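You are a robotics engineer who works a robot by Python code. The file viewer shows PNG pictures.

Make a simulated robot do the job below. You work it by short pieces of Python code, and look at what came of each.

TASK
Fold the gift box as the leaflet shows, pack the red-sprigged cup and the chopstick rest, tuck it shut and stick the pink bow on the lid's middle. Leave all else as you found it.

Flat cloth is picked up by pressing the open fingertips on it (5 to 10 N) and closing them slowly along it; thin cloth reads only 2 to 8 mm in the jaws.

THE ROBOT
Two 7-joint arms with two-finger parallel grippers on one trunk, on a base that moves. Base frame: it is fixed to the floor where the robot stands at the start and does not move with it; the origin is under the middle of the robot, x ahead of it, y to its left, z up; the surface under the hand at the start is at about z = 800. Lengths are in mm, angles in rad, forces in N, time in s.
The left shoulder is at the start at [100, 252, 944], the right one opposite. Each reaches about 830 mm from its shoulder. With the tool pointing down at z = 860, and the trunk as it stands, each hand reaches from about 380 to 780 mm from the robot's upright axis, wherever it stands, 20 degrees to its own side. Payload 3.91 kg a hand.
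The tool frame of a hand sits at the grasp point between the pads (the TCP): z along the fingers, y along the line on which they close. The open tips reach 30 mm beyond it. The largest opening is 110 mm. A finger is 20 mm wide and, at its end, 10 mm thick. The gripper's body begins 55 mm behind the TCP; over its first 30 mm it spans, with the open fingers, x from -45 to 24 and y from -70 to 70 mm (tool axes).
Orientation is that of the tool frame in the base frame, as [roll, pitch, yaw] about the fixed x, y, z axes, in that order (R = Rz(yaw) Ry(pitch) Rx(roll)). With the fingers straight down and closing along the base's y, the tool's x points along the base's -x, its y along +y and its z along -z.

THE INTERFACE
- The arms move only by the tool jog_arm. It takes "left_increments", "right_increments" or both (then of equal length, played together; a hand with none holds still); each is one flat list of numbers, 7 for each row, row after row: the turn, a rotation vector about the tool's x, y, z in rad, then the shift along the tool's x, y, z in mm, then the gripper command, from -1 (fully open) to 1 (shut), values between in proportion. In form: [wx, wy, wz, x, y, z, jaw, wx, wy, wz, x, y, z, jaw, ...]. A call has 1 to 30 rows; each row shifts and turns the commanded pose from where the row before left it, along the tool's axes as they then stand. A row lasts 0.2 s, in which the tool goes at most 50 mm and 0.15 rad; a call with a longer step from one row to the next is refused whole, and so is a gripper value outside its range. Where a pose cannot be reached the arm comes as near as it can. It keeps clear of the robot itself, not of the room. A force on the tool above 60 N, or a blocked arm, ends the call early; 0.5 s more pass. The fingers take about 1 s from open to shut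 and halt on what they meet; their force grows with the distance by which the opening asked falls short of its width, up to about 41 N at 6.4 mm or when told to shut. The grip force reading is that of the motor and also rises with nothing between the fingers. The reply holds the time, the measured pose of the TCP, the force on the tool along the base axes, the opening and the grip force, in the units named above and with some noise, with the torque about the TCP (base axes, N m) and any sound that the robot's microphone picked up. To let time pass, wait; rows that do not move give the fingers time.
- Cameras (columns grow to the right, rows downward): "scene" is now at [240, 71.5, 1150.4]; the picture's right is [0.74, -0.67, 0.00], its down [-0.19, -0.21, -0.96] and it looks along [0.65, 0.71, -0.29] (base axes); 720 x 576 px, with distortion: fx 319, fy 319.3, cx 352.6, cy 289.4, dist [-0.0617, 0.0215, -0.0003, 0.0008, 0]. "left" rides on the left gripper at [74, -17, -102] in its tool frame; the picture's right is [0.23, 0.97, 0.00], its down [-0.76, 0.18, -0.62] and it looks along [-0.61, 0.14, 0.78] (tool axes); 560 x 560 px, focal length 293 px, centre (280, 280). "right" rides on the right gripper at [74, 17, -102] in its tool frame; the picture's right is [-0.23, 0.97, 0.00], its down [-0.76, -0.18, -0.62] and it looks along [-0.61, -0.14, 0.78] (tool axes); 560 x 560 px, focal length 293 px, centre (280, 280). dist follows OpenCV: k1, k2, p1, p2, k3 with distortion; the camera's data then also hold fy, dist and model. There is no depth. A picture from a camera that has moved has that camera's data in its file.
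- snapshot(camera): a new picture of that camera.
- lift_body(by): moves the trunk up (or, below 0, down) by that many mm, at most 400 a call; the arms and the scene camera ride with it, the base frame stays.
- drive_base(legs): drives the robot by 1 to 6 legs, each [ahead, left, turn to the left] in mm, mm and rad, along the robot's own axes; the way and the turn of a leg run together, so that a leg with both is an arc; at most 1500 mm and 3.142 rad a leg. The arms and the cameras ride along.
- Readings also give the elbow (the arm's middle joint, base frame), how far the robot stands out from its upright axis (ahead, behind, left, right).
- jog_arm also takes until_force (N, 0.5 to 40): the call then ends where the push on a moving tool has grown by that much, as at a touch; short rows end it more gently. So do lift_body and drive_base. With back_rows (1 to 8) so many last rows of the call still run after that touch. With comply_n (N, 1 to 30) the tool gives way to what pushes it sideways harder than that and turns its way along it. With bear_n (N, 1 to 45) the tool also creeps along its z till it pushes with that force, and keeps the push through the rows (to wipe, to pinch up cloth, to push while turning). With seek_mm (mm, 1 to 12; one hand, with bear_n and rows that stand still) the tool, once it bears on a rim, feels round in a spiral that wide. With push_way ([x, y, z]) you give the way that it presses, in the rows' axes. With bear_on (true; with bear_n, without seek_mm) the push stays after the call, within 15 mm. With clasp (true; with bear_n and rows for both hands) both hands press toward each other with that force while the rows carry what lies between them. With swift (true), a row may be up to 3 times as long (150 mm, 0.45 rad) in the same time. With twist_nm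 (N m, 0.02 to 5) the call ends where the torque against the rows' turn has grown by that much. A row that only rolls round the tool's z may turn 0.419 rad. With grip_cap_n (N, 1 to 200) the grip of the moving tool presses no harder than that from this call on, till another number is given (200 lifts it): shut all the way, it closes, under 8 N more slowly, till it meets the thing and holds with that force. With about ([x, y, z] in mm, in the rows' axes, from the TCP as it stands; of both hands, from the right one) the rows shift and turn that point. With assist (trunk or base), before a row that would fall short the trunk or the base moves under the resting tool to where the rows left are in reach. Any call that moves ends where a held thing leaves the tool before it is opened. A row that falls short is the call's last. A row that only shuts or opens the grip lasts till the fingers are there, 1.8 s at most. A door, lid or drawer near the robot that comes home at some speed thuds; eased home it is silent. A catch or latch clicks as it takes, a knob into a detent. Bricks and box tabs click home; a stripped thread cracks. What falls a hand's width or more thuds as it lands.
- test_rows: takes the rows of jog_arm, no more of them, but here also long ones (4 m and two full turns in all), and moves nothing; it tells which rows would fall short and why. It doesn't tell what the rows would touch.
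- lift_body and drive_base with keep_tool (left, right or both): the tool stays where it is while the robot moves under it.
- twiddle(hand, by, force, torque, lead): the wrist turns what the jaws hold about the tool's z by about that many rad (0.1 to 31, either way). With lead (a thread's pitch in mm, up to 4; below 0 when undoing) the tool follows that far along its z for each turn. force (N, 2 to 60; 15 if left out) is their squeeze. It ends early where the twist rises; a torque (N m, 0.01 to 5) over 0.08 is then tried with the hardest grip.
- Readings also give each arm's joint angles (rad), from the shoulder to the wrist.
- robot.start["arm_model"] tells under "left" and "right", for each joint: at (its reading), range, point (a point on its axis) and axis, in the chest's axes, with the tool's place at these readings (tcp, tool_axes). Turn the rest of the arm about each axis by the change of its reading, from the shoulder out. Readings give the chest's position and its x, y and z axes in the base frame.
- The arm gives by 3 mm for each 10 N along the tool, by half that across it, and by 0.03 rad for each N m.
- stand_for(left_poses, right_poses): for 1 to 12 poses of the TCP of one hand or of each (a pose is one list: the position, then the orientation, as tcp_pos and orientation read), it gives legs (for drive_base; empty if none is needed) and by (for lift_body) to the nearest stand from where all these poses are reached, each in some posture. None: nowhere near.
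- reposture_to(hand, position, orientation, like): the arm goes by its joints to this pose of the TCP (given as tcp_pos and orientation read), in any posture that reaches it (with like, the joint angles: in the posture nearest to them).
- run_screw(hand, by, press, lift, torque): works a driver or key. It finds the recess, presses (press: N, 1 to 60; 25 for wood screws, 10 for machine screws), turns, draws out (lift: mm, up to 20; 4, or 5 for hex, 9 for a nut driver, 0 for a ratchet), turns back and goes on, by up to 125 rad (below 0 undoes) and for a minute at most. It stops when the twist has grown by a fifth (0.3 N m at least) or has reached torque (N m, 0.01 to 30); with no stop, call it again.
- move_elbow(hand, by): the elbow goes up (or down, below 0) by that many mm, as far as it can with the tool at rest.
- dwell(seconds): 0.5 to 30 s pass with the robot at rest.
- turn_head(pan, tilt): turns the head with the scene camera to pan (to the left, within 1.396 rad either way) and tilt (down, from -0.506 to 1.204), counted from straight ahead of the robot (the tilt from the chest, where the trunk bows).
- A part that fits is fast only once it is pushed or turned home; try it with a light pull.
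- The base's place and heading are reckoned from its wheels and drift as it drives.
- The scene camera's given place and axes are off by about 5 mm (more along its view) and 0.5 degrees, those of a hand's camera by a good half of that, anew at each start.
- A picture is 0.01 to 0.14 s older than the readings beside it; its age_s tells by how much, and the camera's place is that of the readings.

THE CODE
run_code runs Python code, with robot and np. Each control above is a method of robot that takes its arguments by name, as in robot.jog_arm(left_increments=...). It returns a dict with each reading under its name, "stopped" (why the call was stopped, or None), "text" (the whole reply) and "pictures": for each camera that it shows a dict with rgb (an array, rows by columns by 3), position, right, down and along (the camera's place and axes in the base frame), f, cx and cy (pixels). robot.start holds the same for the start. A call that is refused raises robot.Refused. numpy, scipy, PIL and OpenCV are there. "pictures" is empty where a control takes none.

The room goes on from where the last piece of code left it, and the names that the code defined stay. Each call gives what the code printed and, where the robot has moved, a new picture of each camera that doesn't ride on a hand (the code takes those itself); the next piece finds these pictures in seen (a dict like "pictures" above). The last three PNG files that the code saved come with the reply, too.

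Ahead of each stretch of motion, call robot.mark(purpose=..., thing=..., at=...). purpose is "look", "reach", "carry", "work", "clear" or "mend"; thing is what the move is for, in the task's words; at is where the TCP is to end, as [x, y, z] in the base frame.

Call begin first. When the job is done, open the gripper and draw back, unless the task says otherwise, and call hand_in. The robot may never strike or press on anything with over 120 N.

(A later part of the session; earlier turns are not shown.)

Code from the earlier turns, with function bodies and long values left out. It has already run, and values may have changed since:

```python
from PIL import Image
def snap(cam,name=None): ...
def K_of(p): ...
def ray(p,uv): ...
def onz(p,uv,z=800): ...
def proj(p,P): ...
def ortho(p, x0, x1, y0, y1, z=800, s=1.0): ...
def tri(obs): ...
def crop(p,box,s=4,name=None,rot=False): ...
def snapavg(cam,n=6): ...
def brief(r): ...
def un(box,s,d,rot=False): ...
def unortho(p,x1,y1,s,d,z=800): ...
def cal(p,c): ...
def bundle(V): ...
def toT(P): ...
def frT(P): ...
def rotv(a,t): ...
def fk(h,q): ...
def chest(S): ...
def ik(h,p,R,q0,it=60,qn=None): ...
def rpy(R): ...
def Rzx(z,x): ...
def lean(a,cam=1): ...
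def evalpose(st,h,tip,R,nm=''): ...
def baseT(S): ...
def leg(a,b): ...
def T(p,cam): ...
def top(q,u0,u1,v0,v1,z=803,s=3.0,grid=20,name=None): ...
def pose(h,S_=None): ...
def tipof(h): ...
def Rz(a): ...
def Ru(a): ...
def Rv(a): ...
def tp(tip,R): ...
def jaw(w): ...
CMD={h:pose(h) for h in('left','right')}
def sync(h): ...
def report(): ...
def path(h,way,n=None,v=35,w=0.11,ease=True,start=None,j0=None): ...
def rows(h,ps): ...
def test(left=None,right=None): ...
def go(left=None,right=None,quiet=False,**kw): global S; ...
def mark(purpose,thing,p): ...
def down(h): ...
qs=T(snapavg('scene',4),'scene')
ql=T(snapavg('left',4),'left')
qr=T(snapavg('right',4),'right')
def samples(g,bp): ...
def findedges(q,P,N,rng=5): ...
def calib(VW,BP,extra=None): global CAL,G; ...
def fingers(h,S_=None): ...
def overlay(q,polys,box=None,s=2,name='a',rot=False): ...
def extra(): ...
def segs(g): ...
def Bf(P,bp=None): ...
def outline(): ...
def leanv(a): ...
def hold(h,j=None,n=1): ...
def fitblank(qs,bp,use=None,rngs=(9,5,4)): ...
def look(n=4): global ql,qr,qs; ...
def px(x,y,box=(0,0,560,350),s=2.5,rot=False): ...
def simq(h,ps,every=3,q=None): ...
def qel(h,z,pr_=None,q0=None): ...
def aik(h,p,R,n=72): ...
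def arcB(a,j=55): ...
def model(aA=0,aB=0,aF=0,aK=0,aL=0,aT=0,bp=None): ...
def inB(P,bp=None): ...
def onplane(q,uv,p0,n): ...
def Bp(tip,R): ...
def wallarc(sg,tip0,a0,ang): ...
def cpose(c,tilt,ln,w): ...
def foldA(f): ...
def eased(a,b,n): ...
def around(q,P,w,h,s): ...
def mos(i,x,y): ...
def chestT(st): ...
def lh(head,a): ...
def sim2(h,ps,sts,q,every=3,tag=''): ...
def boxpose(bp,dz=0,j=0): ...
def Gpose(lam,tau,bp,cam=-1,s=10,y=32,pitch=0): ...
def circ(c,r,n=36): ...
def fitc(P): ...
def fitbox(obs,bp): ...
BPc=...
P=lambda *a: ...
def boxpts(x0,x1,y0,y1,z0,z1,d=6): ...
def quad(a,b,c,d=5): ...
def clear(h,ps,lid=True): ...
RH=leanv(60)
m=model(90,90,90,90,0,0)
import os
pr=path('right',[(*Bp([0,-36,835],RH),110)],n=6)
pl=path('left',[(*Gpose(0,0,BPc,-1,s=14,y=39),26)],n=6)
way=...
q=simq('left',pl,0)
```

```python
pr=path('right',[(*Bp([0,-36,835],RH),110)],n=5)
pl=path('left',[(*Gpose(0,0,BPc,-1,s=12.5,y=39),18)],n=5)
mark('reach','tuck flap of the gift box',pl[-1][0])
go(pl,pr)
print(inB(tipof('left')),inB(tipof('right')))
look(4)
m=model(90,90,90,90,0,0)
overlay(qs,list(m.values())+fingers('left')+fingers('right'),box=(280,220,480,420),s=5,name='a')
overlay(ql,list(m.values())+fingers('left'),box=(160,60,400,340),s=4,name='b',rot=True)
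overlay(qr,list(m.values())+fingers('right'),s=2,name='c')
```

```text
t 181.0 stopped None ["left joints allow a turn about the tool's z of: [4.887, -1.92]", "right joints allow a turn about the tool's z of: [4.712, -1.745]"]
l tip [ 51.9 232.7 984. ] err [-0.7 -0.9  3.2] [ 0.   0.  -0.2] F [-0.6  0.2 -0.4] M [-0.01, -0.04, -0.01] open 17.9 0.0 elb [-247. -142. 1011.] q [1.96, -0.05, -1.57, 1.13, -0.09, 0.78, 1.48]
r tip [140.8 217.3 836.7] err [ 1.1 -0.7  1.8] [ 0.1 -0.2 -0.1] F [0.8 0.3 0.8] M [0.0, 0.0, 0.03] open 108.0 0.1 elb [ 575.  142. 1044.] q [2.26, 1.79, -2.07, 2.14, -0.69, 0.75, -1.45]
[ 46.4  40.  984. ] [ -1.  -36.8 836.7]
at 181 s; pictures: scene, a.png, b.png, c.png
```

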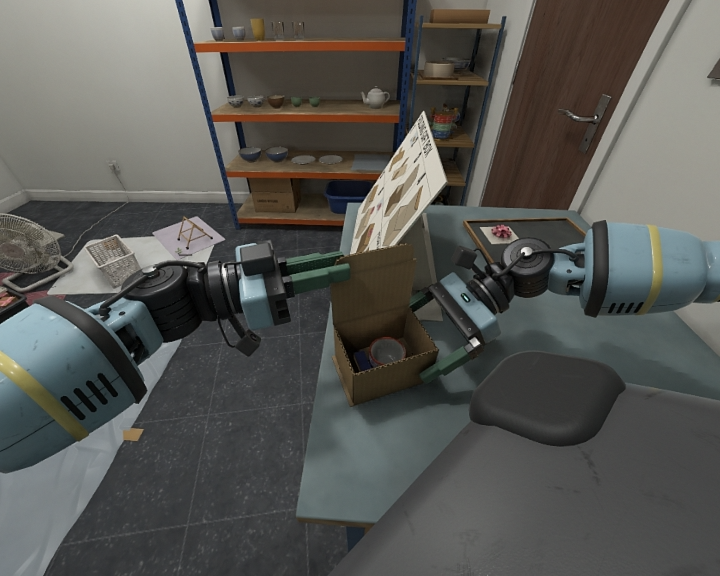

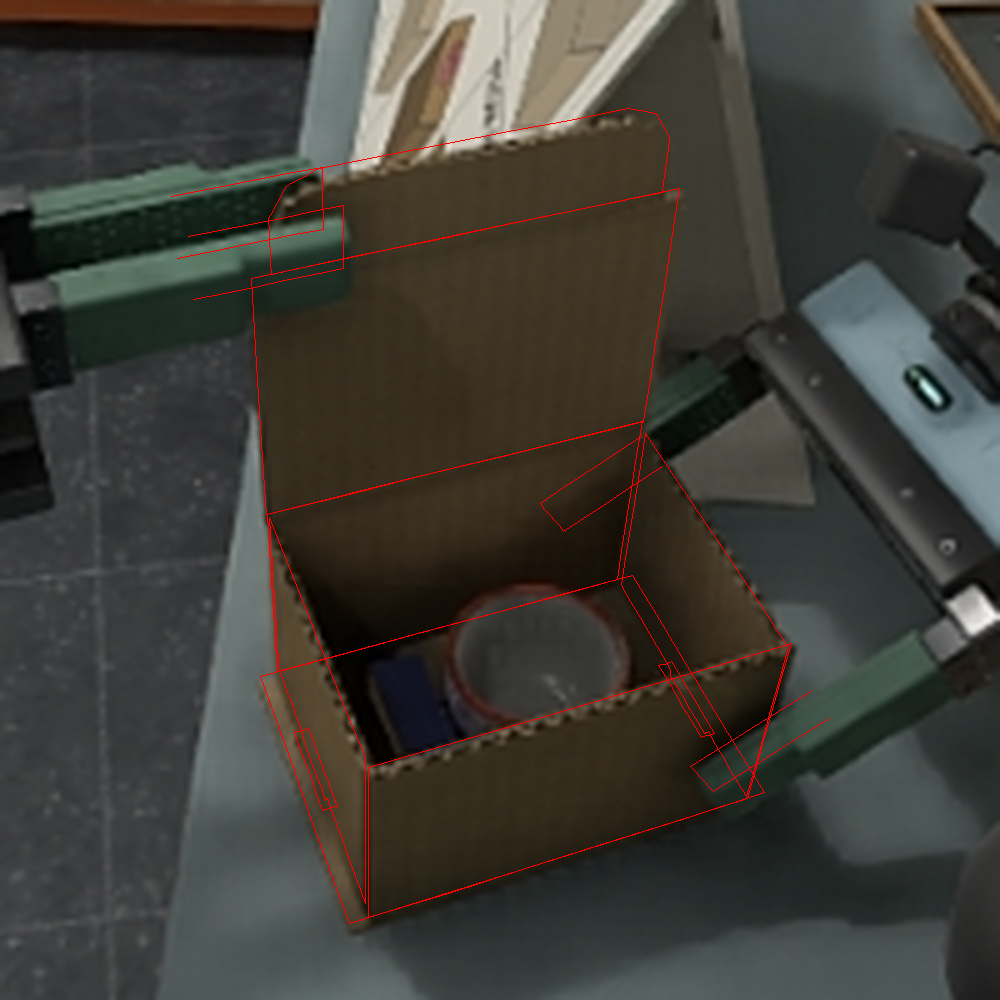

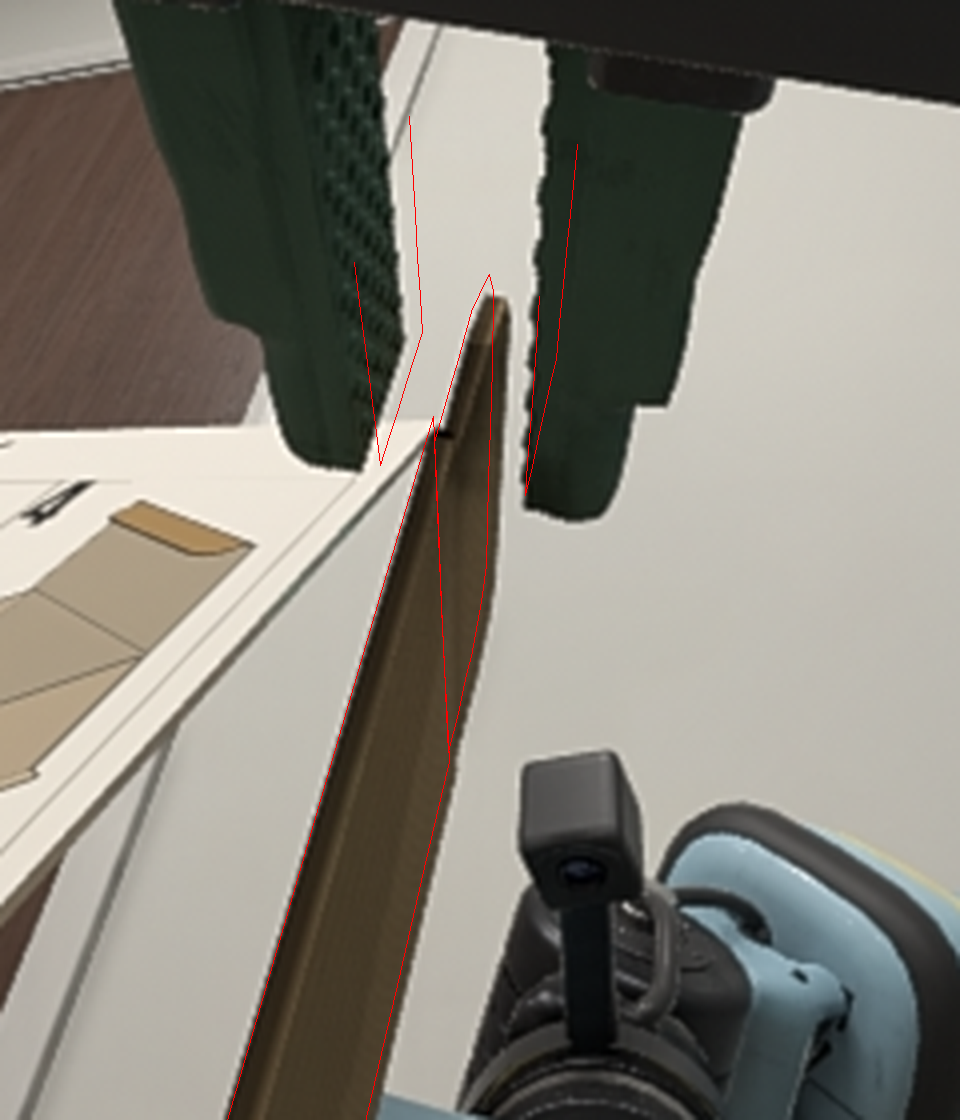

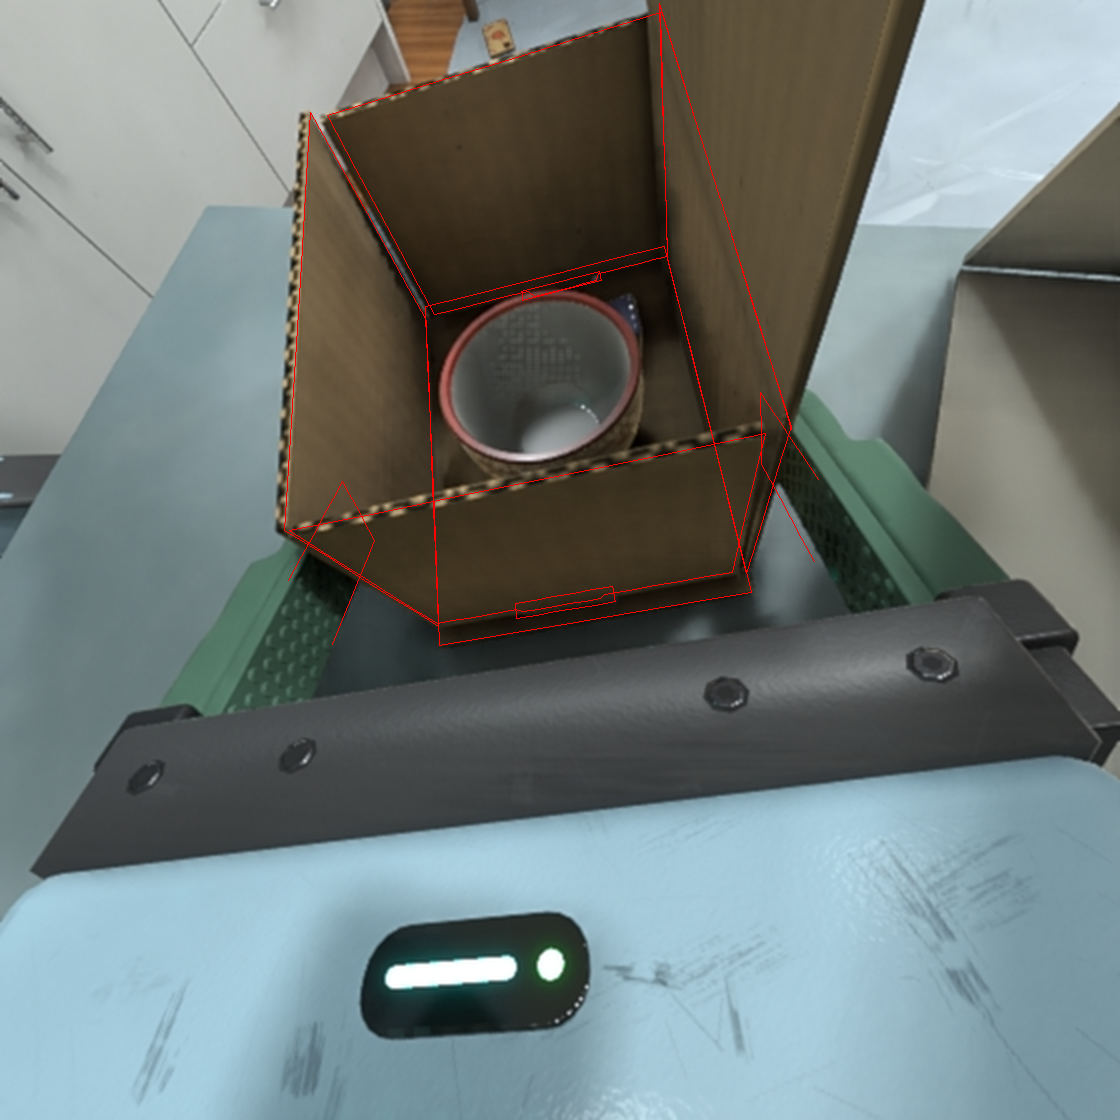

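```python
mark('reach','gift box (steady it)',CMD['right'][0])
go(right=hold('right',80,1),grip_cap_n=9)
p=Gpose(0,0,BPc,-1,s=11,y=38.5); off=Rz(BPc[2])@np.array([-2.0,0,0])
mark('reach','tuck flap of the gift box',p[0]+off)
go(left=[(p[0]+off,p[1],9),(p[0]+off,p[1],0)])
print(inB(tipof('left')),inB(tipof('right')))
look(4)
m=model(90,90,90,90,0,0)
overlay(qs,list(m.values())+fingers('left')+fingers('right'),box=(280,220,480,420),s=5,name='a')
overlay(ql,list(m.values())+fingers('left'),box=(160,60,400,340),s=4,name='b',rot=True)
overlay(qr,list(m.values())+fingers('right'),s=2,name='c')
```

```text
t 182.2 stopped None ['left_mean force: [0.15, -0.11, 0.08]', 'right_mean force: [0.27, -0.1, -0.1]', "right joints allow a turn about the tool's z of: [4.712, -1.745]"]
l tip [ 51.5 232.8 984. ] err [-1.1 -0.8  3.2] [0. 0. 0.] F [ 0.3 -0.7 -0.3] M [-0.04, -0.03, -0.03] open 17.9 0.2 elb [-246. -142. 1010.] q [1.96, -0.05, -1.57, 1.14, -0.09, 0.78, 1.48]
r tip [140.8 217.3 836.7] err [ 1.1 -0.7  1.8] [ 0.1 -0.2 -0.1] F [0.9 0.9 1.1] M [-0.01, 0.01, 0.0] open 95.1 6.2 elb [ 575.  142. 1044.] q [2.26, 1.8, -2.07, 2.14, -0.69, 0.75, -1.45]
t 183.1 stopped None ["left joints allow a turn about the tool's z of: [4.887, -1.92]"]
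l tip [ 54.3 231.3 981. ] err [ 0.5 -0.8  1.7] [0.1 0.  0.2] F [ 0.7 -0.1  0.4] M [-0.02, -0.03, 0.09] open 1.7 30.7 elb [-250. -142. 1005.] q [1.96, -0.05, -1.57, 1.14, -0.09, 0.77, 1.48]
r tip [140.9 217.2 836.6] err [ 1.2 -0.7  1.7] [ 0.1 -0.2 -0. ] F [0.1 0.3 0.4] M [-0.07, 0.0, -0.05] open 94.9 6.8 elb [ 575.  142. 1044.] q [2.26, 1.8, -2.07, 2.14, -0.69, 0.75, -1.45]
[ 44.2  38.3 981. ] [ -1.1 -36.9 836.6]
at 183 s; pictures: scene, a.png, b.png, c.png
```

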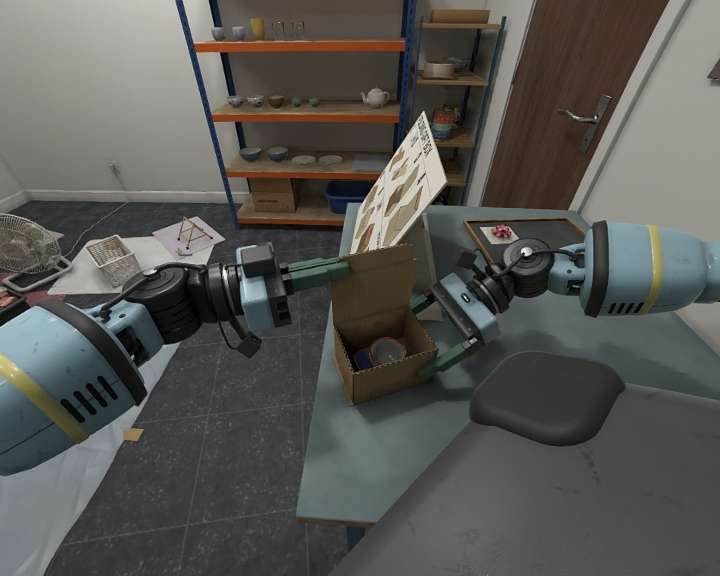

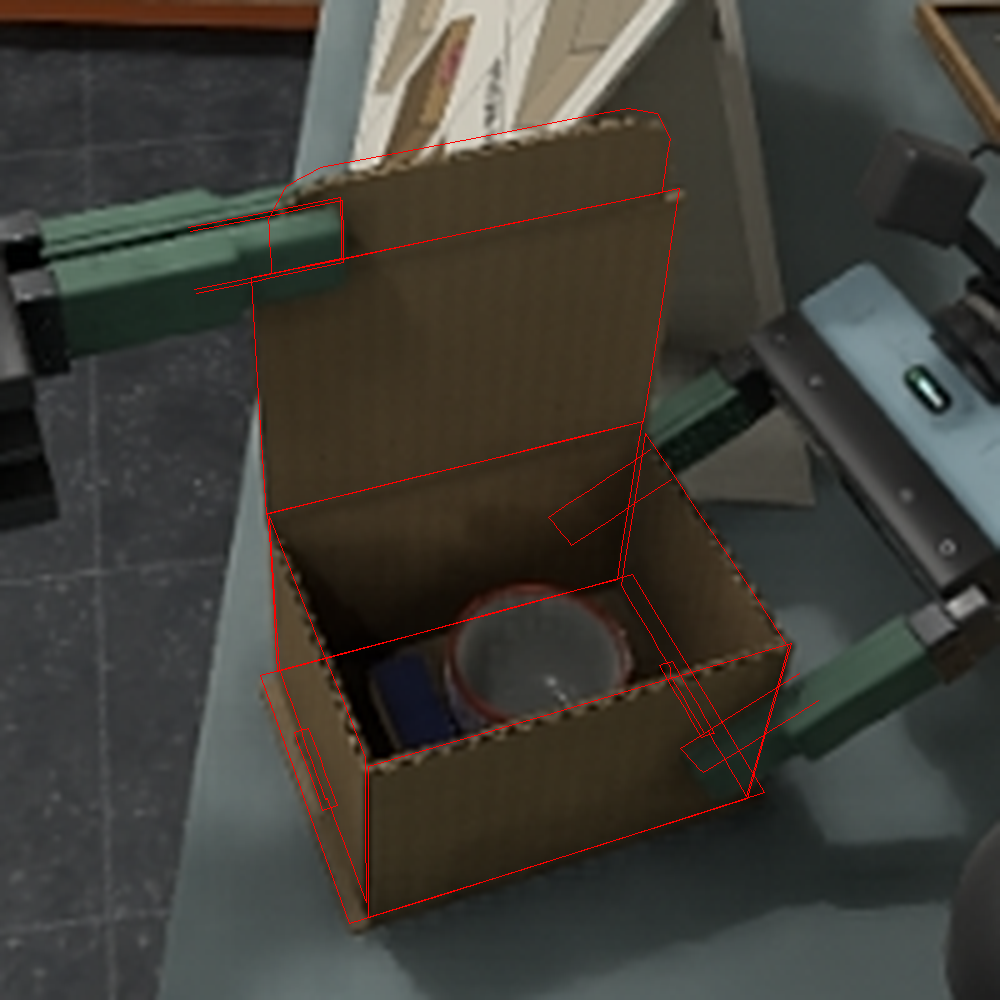

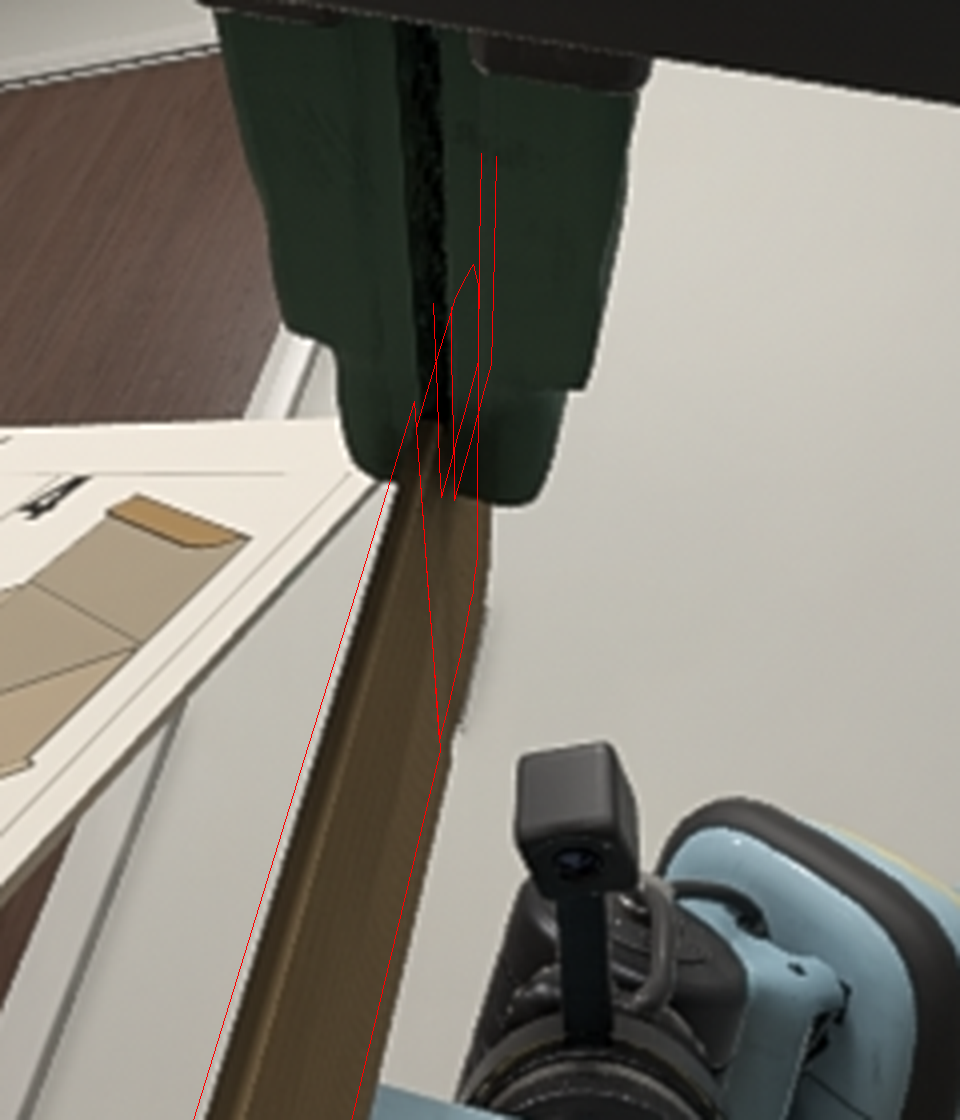

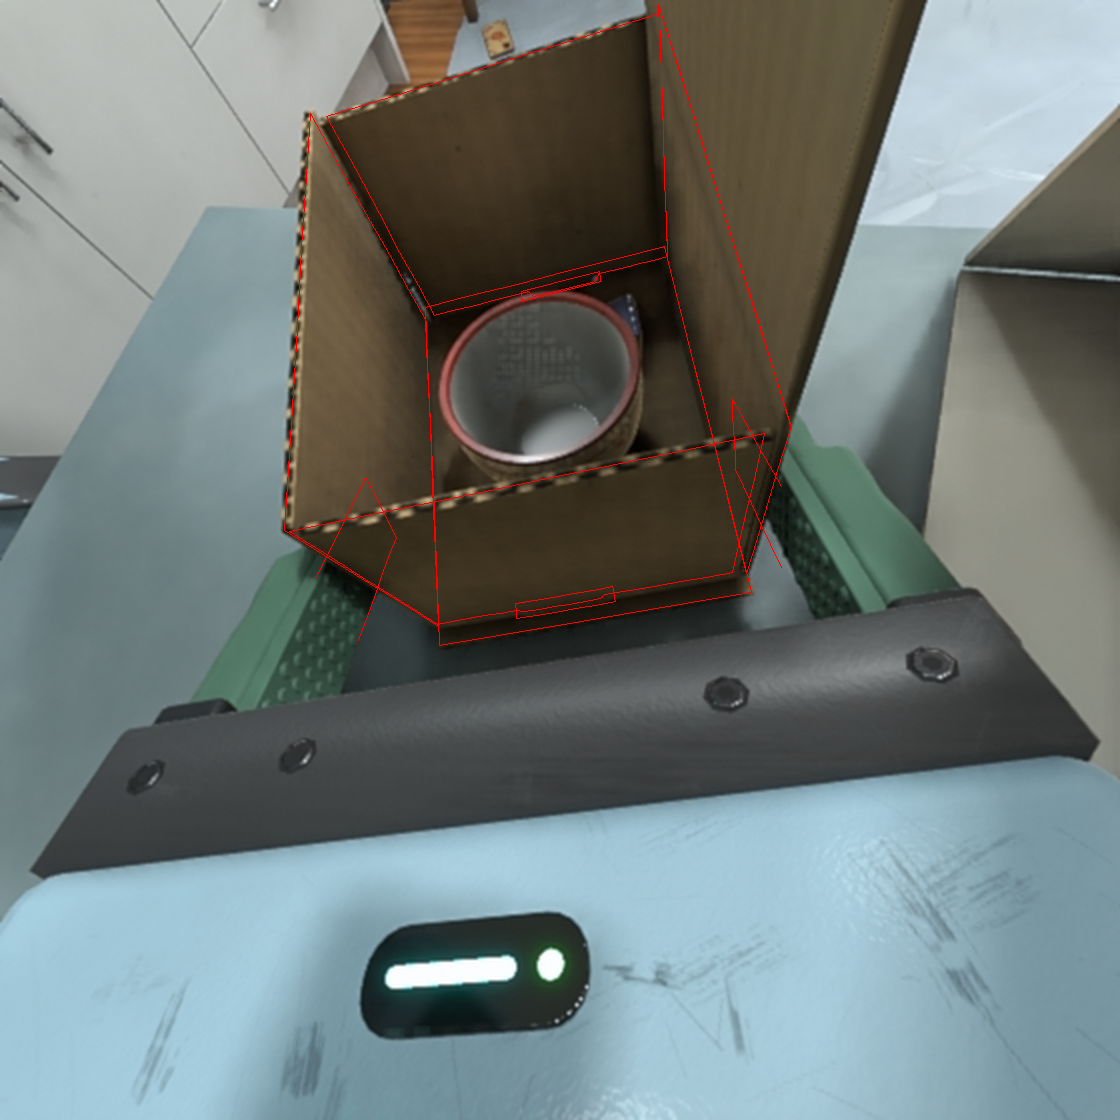

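```python
GEO=dict(hx=44.5,hz=877.3,L=90.0,s=13.7,y=38.3,dz=-1.8)
def GP(lam,tau,dx=0,dz=0,y=None):
    g=GEO;a=np.radians(lam);b=np.radians(lam+tau); t=np.array([-np.sin(b),0,np.cos(b)]); n=np.array([np.cos(b),0,np.sin(b)])
    c=np.array([g['hx']+dx,g['y'] if y is None else y,g['hz']+g['dz']+dz])+g['L']*np.array([-np.sin(a),0,np.cos(a)])+g['s']*t+1.3*n
    return tp(Bf(c),Rz(BPc[2])@Rzx(np.array([0,-1.,0]),-t))
print(GP(0.5,-0.5)[0]-CMD['left'][0])
n=17; s_=np.arange(1,n+1)/n; s_=s_-0.25*np.sin(2*np.pi*s_)/(2*np.pi)
pl=[(*GP(0.5+13.5*k,-0.5+98.5*k),0) for k in s_]
test(pl)
mark('work','tuck flap of the gift box',pl[-1][0])
go(left=pl)
print(inB(tipof('left')),inB(tipof('right')))
look(4)
m=model(90,90,90,90,14,98)
overlay(qs,list(m.values())+fingers('left'),box=(280,220,480,420),s=5,name='a')
overlay(ql,list(m.values())+fingers('left'),box=(100,0,460,360),s=3,name='b',rot=True)
overlay(qr,list(m.values()),s=2,name='c')
```

```text
[ 0.2  0.1 -0.1]
test: every row is in reach
t 186.9 stopped None ["left joints allow a turn about the tool's z of: [2.967, -4.189]"]
l tip [ 65.3 198.3 961.9] err [-1.8 -0.9  3. ] [0.4 0.1 0.2] F [-0.6 -0.8  2.6] M [-0.1, -0.01, -0.01] open 2.1 24.7 elb [-242. -172.  925.] q [1.67, -0.0, -1.25, 1.33, -0.71, 0.77, -0.14]
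r tip [140.9 217.3 836.7] err [ 1.2 -0.6  1.8] [ 0.1 -0.2 -0.1] F [-0.   0.2  1. ] M [-0.0, 0.05, -0.07] open 94.9 6.5 elb [ 575.  142. 1044.] q [2.26, 1.8, -2.07, 2.14, -0.69, 0.75, -1.45]
[  9.5  40.3 961.9] [ -1.  -36.9 836.7]
at 187 s; pictures: scene, a.png, b.png, c.png
```

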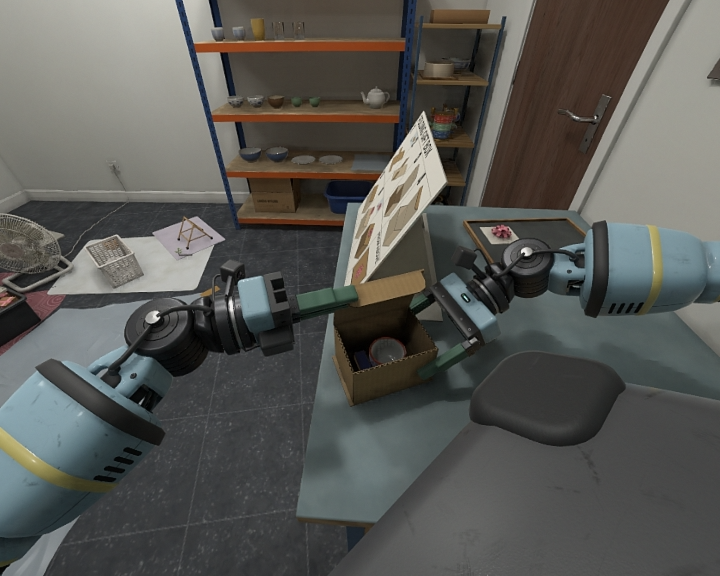

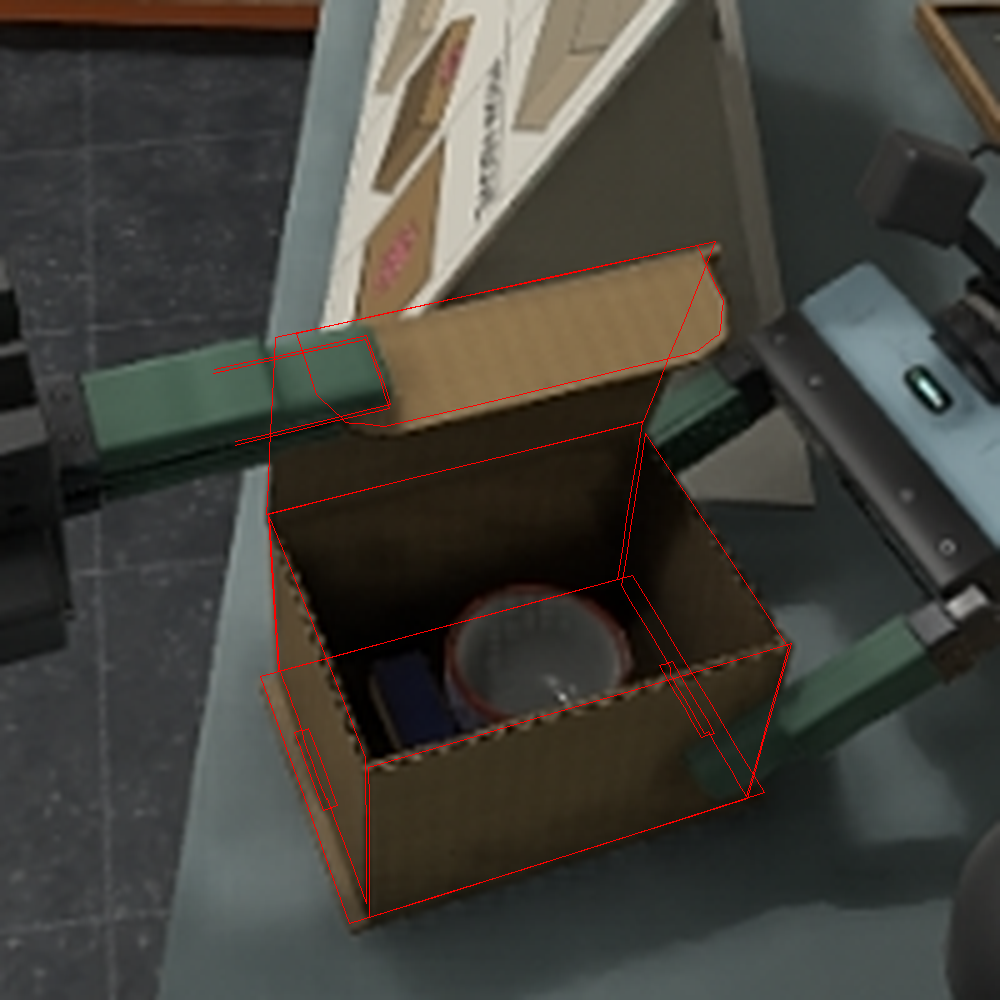

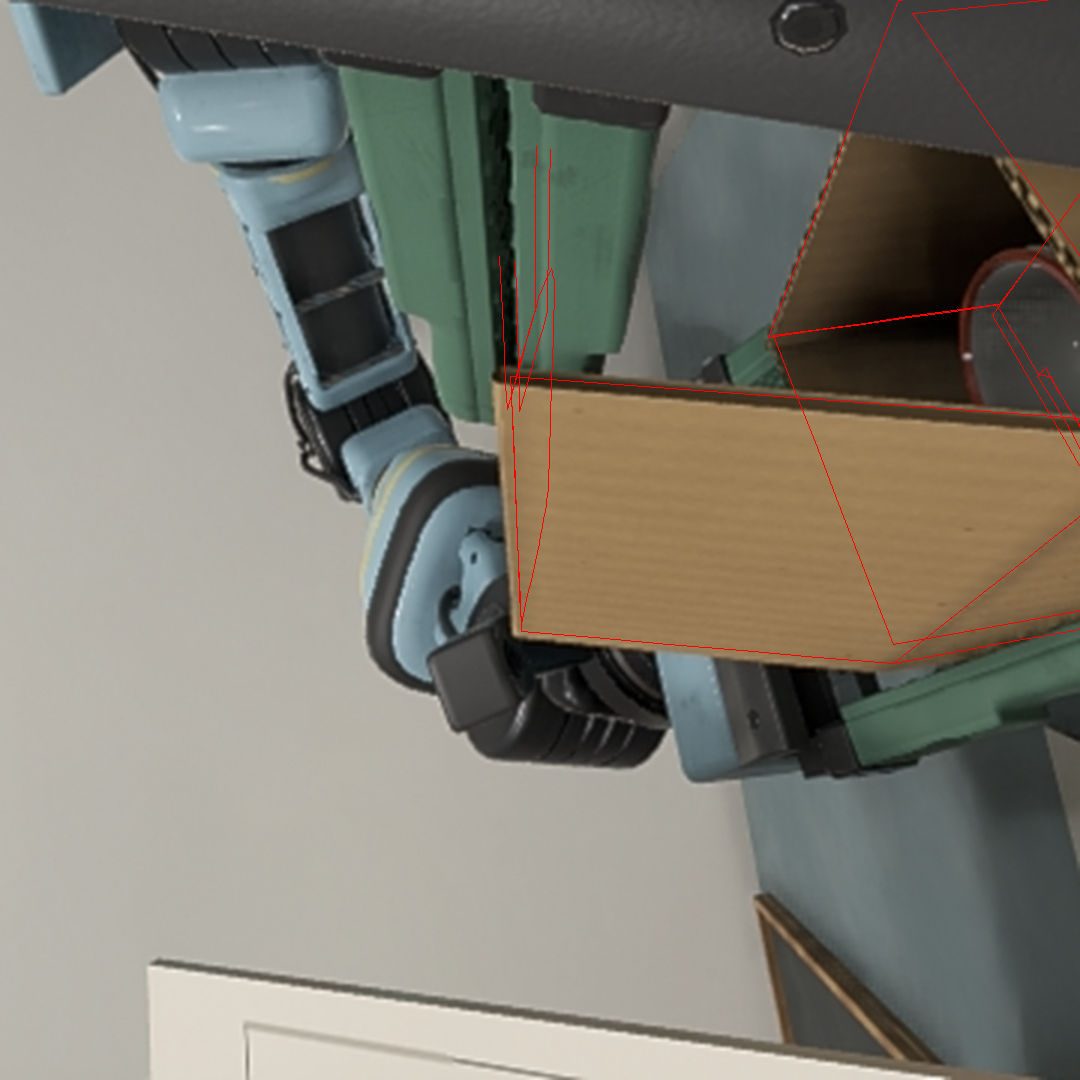

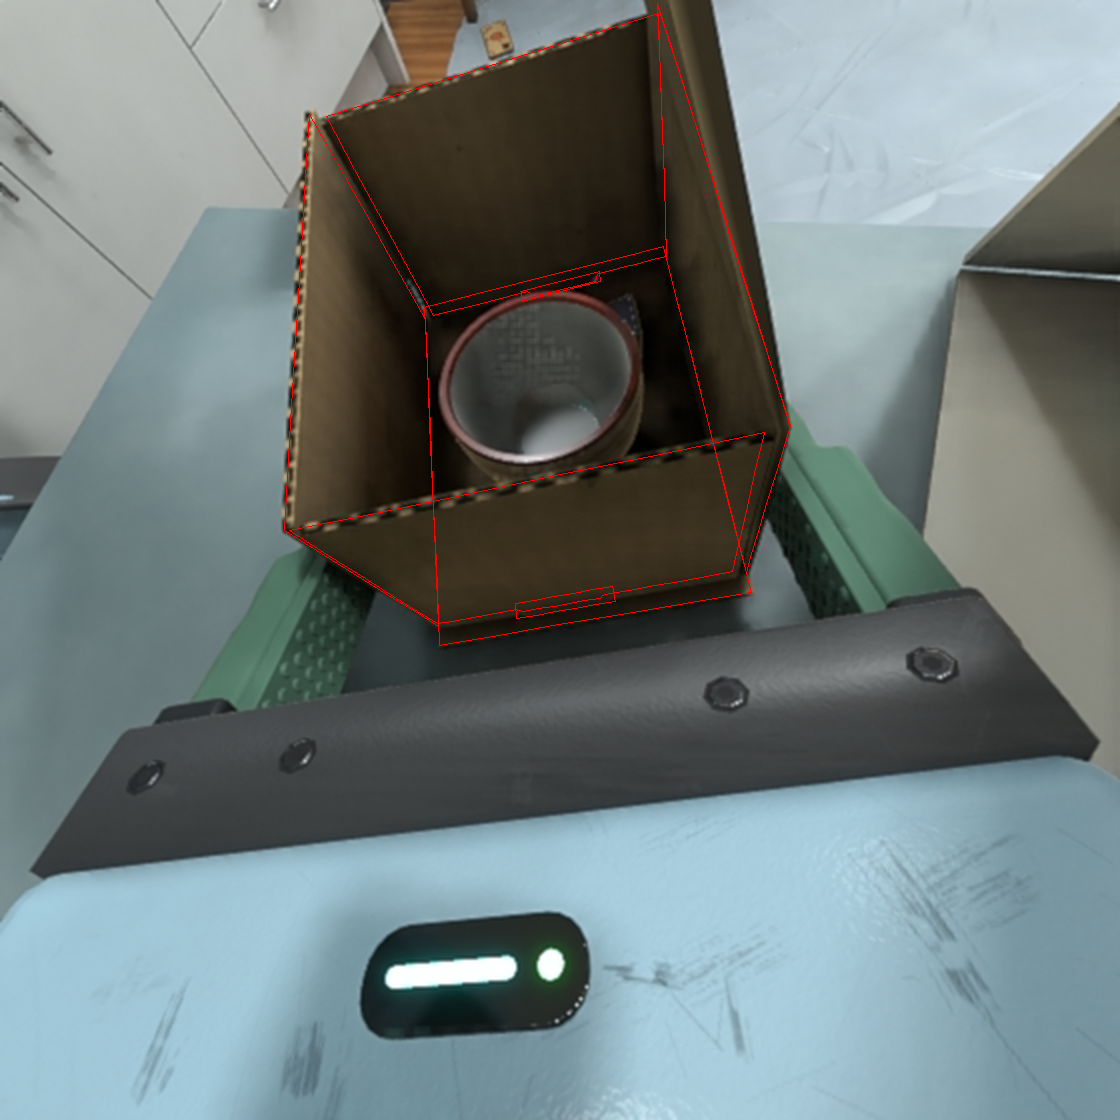

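```python
n=10; s_=np.arange(1,n+1)/n; s_=s_-0.35*np.sin(2*np.pi*s_)/(2*np.pi)
pl=[(*GP(14+51*k,98+8*k,dx=0.5*k),0) for k in s_]
test(pl)
mark('work','lid of the gift box',pl[-1][0])
go(left=pl)
print(inB(tipof('left')),inB(tipof('right')))
look(4)
m=model(90,90,90,90,65,106)
overlay(qs,[],box=(280,240,480,440),s=5,name='a')
overlay(ql,[m['front'],m['lid']],box=(100,140,460,500),s=3,name='b')
overlay(qr,[m['tuck']],box=(60,0,420,360),s=3,name='c')
```

```text
test: every row is in reach
t 189.3 stopped None ["left joints allow a turn about the tool's z of: [1.92, -5.411]"]
l tip [ 85.5 152.3 900.4] err [-0.1 -0.8  0.3] [-0.2  0.1 -0. ] F [-3.  -3.   0.7] M [-0.09, -0.06, -0.02] open 1.7 24.5 elb [-223. -215.  848.] q [1.4, 0.04, -1.15, 1.5, -1.02, 0.79, -1.08]
r tip [141.8 218.4 834.6] err [ 2.2  0.4 -0.3] [ 0.1 -0.1 -0.1] F [ 2.   2.6 -0.4] M [0.01, 0.05, -0.09] open 94.9 6.7 elb [ 575.  146. 1043.] q [2.26, 1.8, -2.07, 2.14, -0.69, 0.75, -1.44]
[-40.7  38.7 900.4] [ -0.3 -38.2 834.6]
at 189 s; pictures: scene, a.png, b.png, c.png
```

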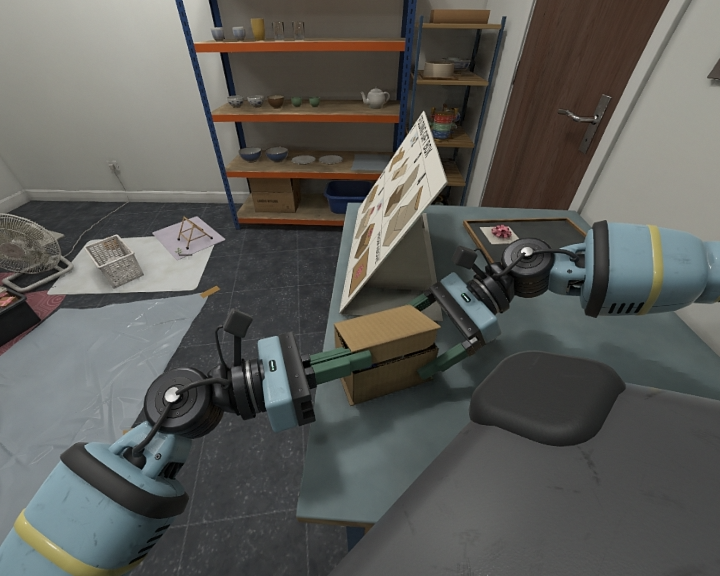

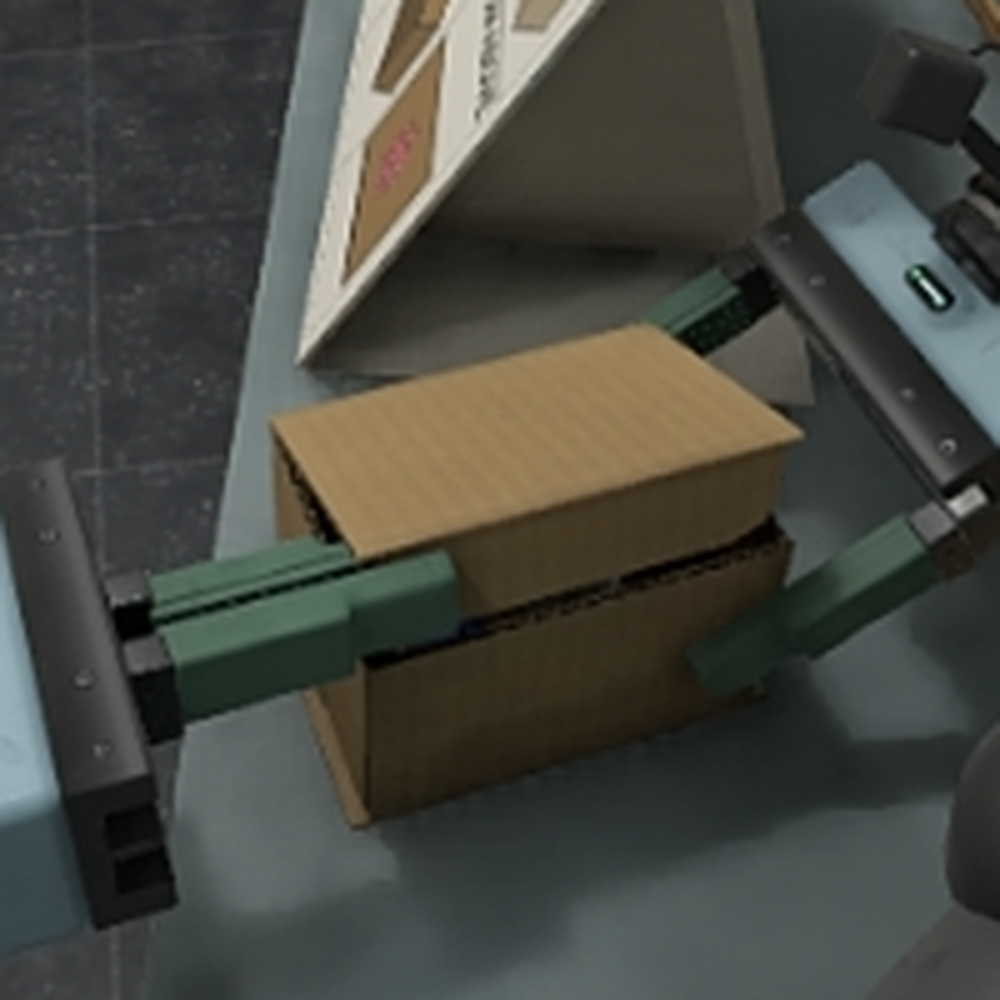

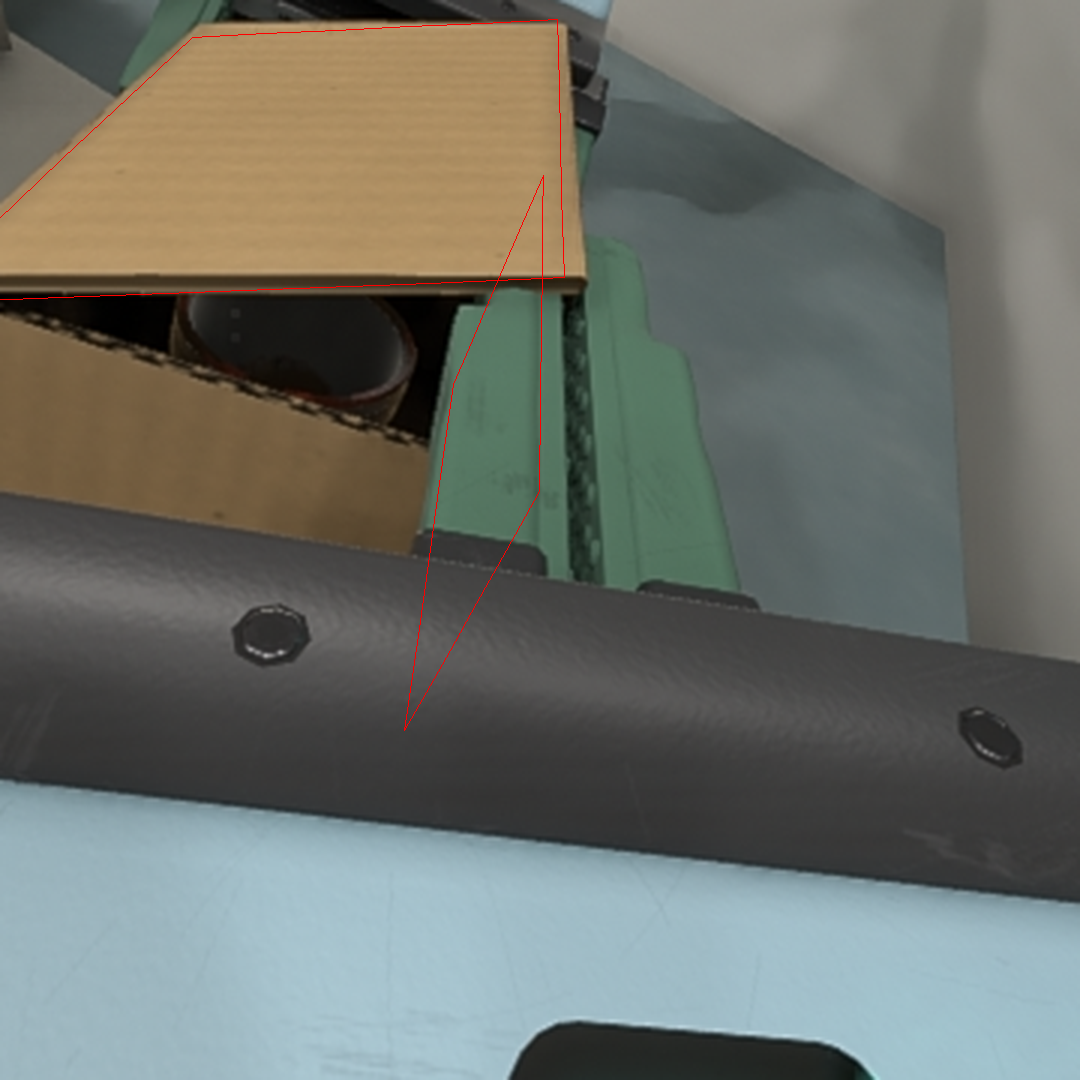

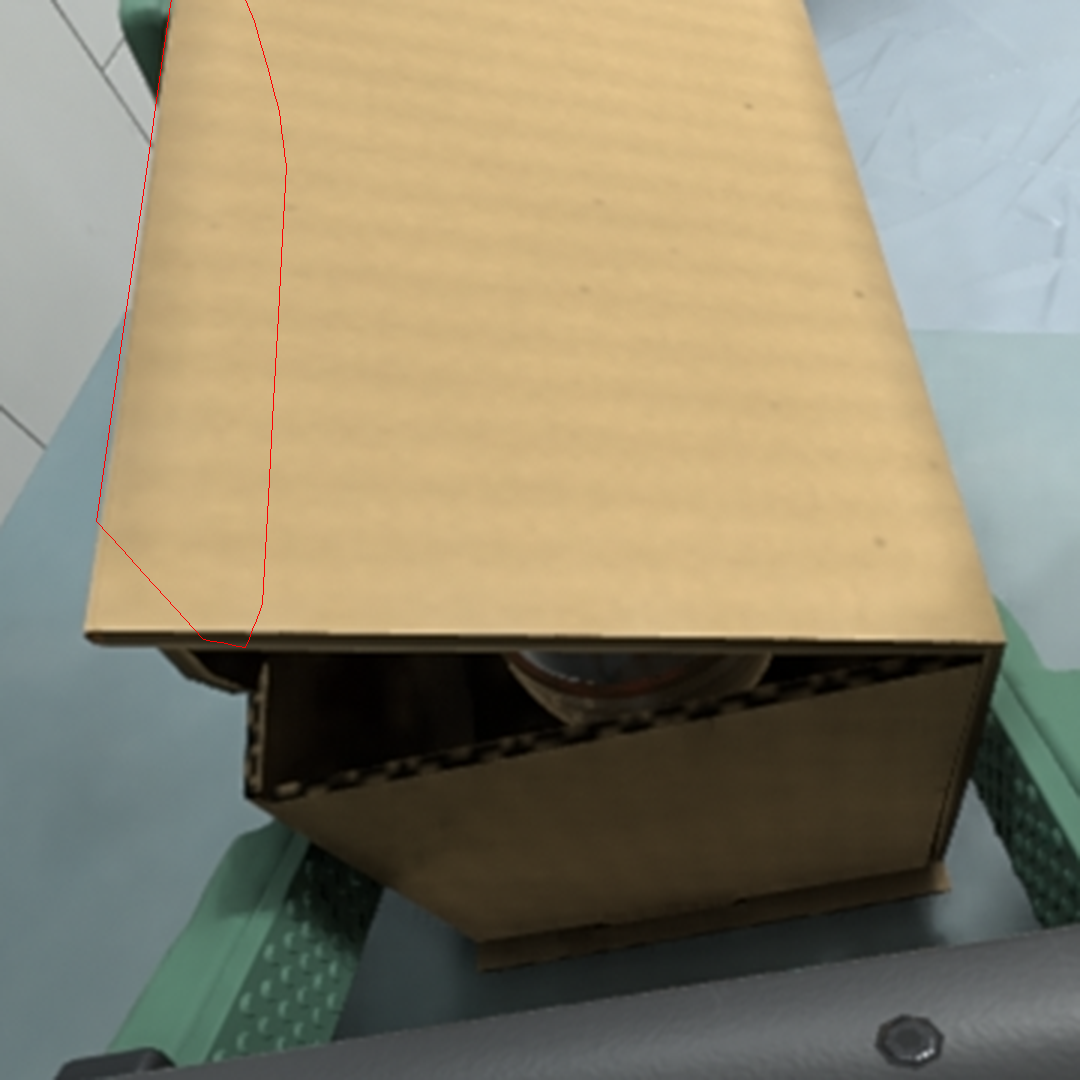

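```python
look(8)
m=model(90,90,90,90,66,105)
overlay(qs,[m['tuck'],m['front']],box=(335,300,455,400),s=9,name='a')
overlay(qr,[m['tuck'],m['front'],m['lid'],m['back']],box=(60,160,420,360),s=3,name='b')
im=crop(qr,(80,195,180,295),10); im=Image.fromarray((255*(np.array(im)/255.)**0.6).astype('uint8')); im.save('c.png')
```

```text
at 189 s; pictures: a.png, b.png, c.png
```

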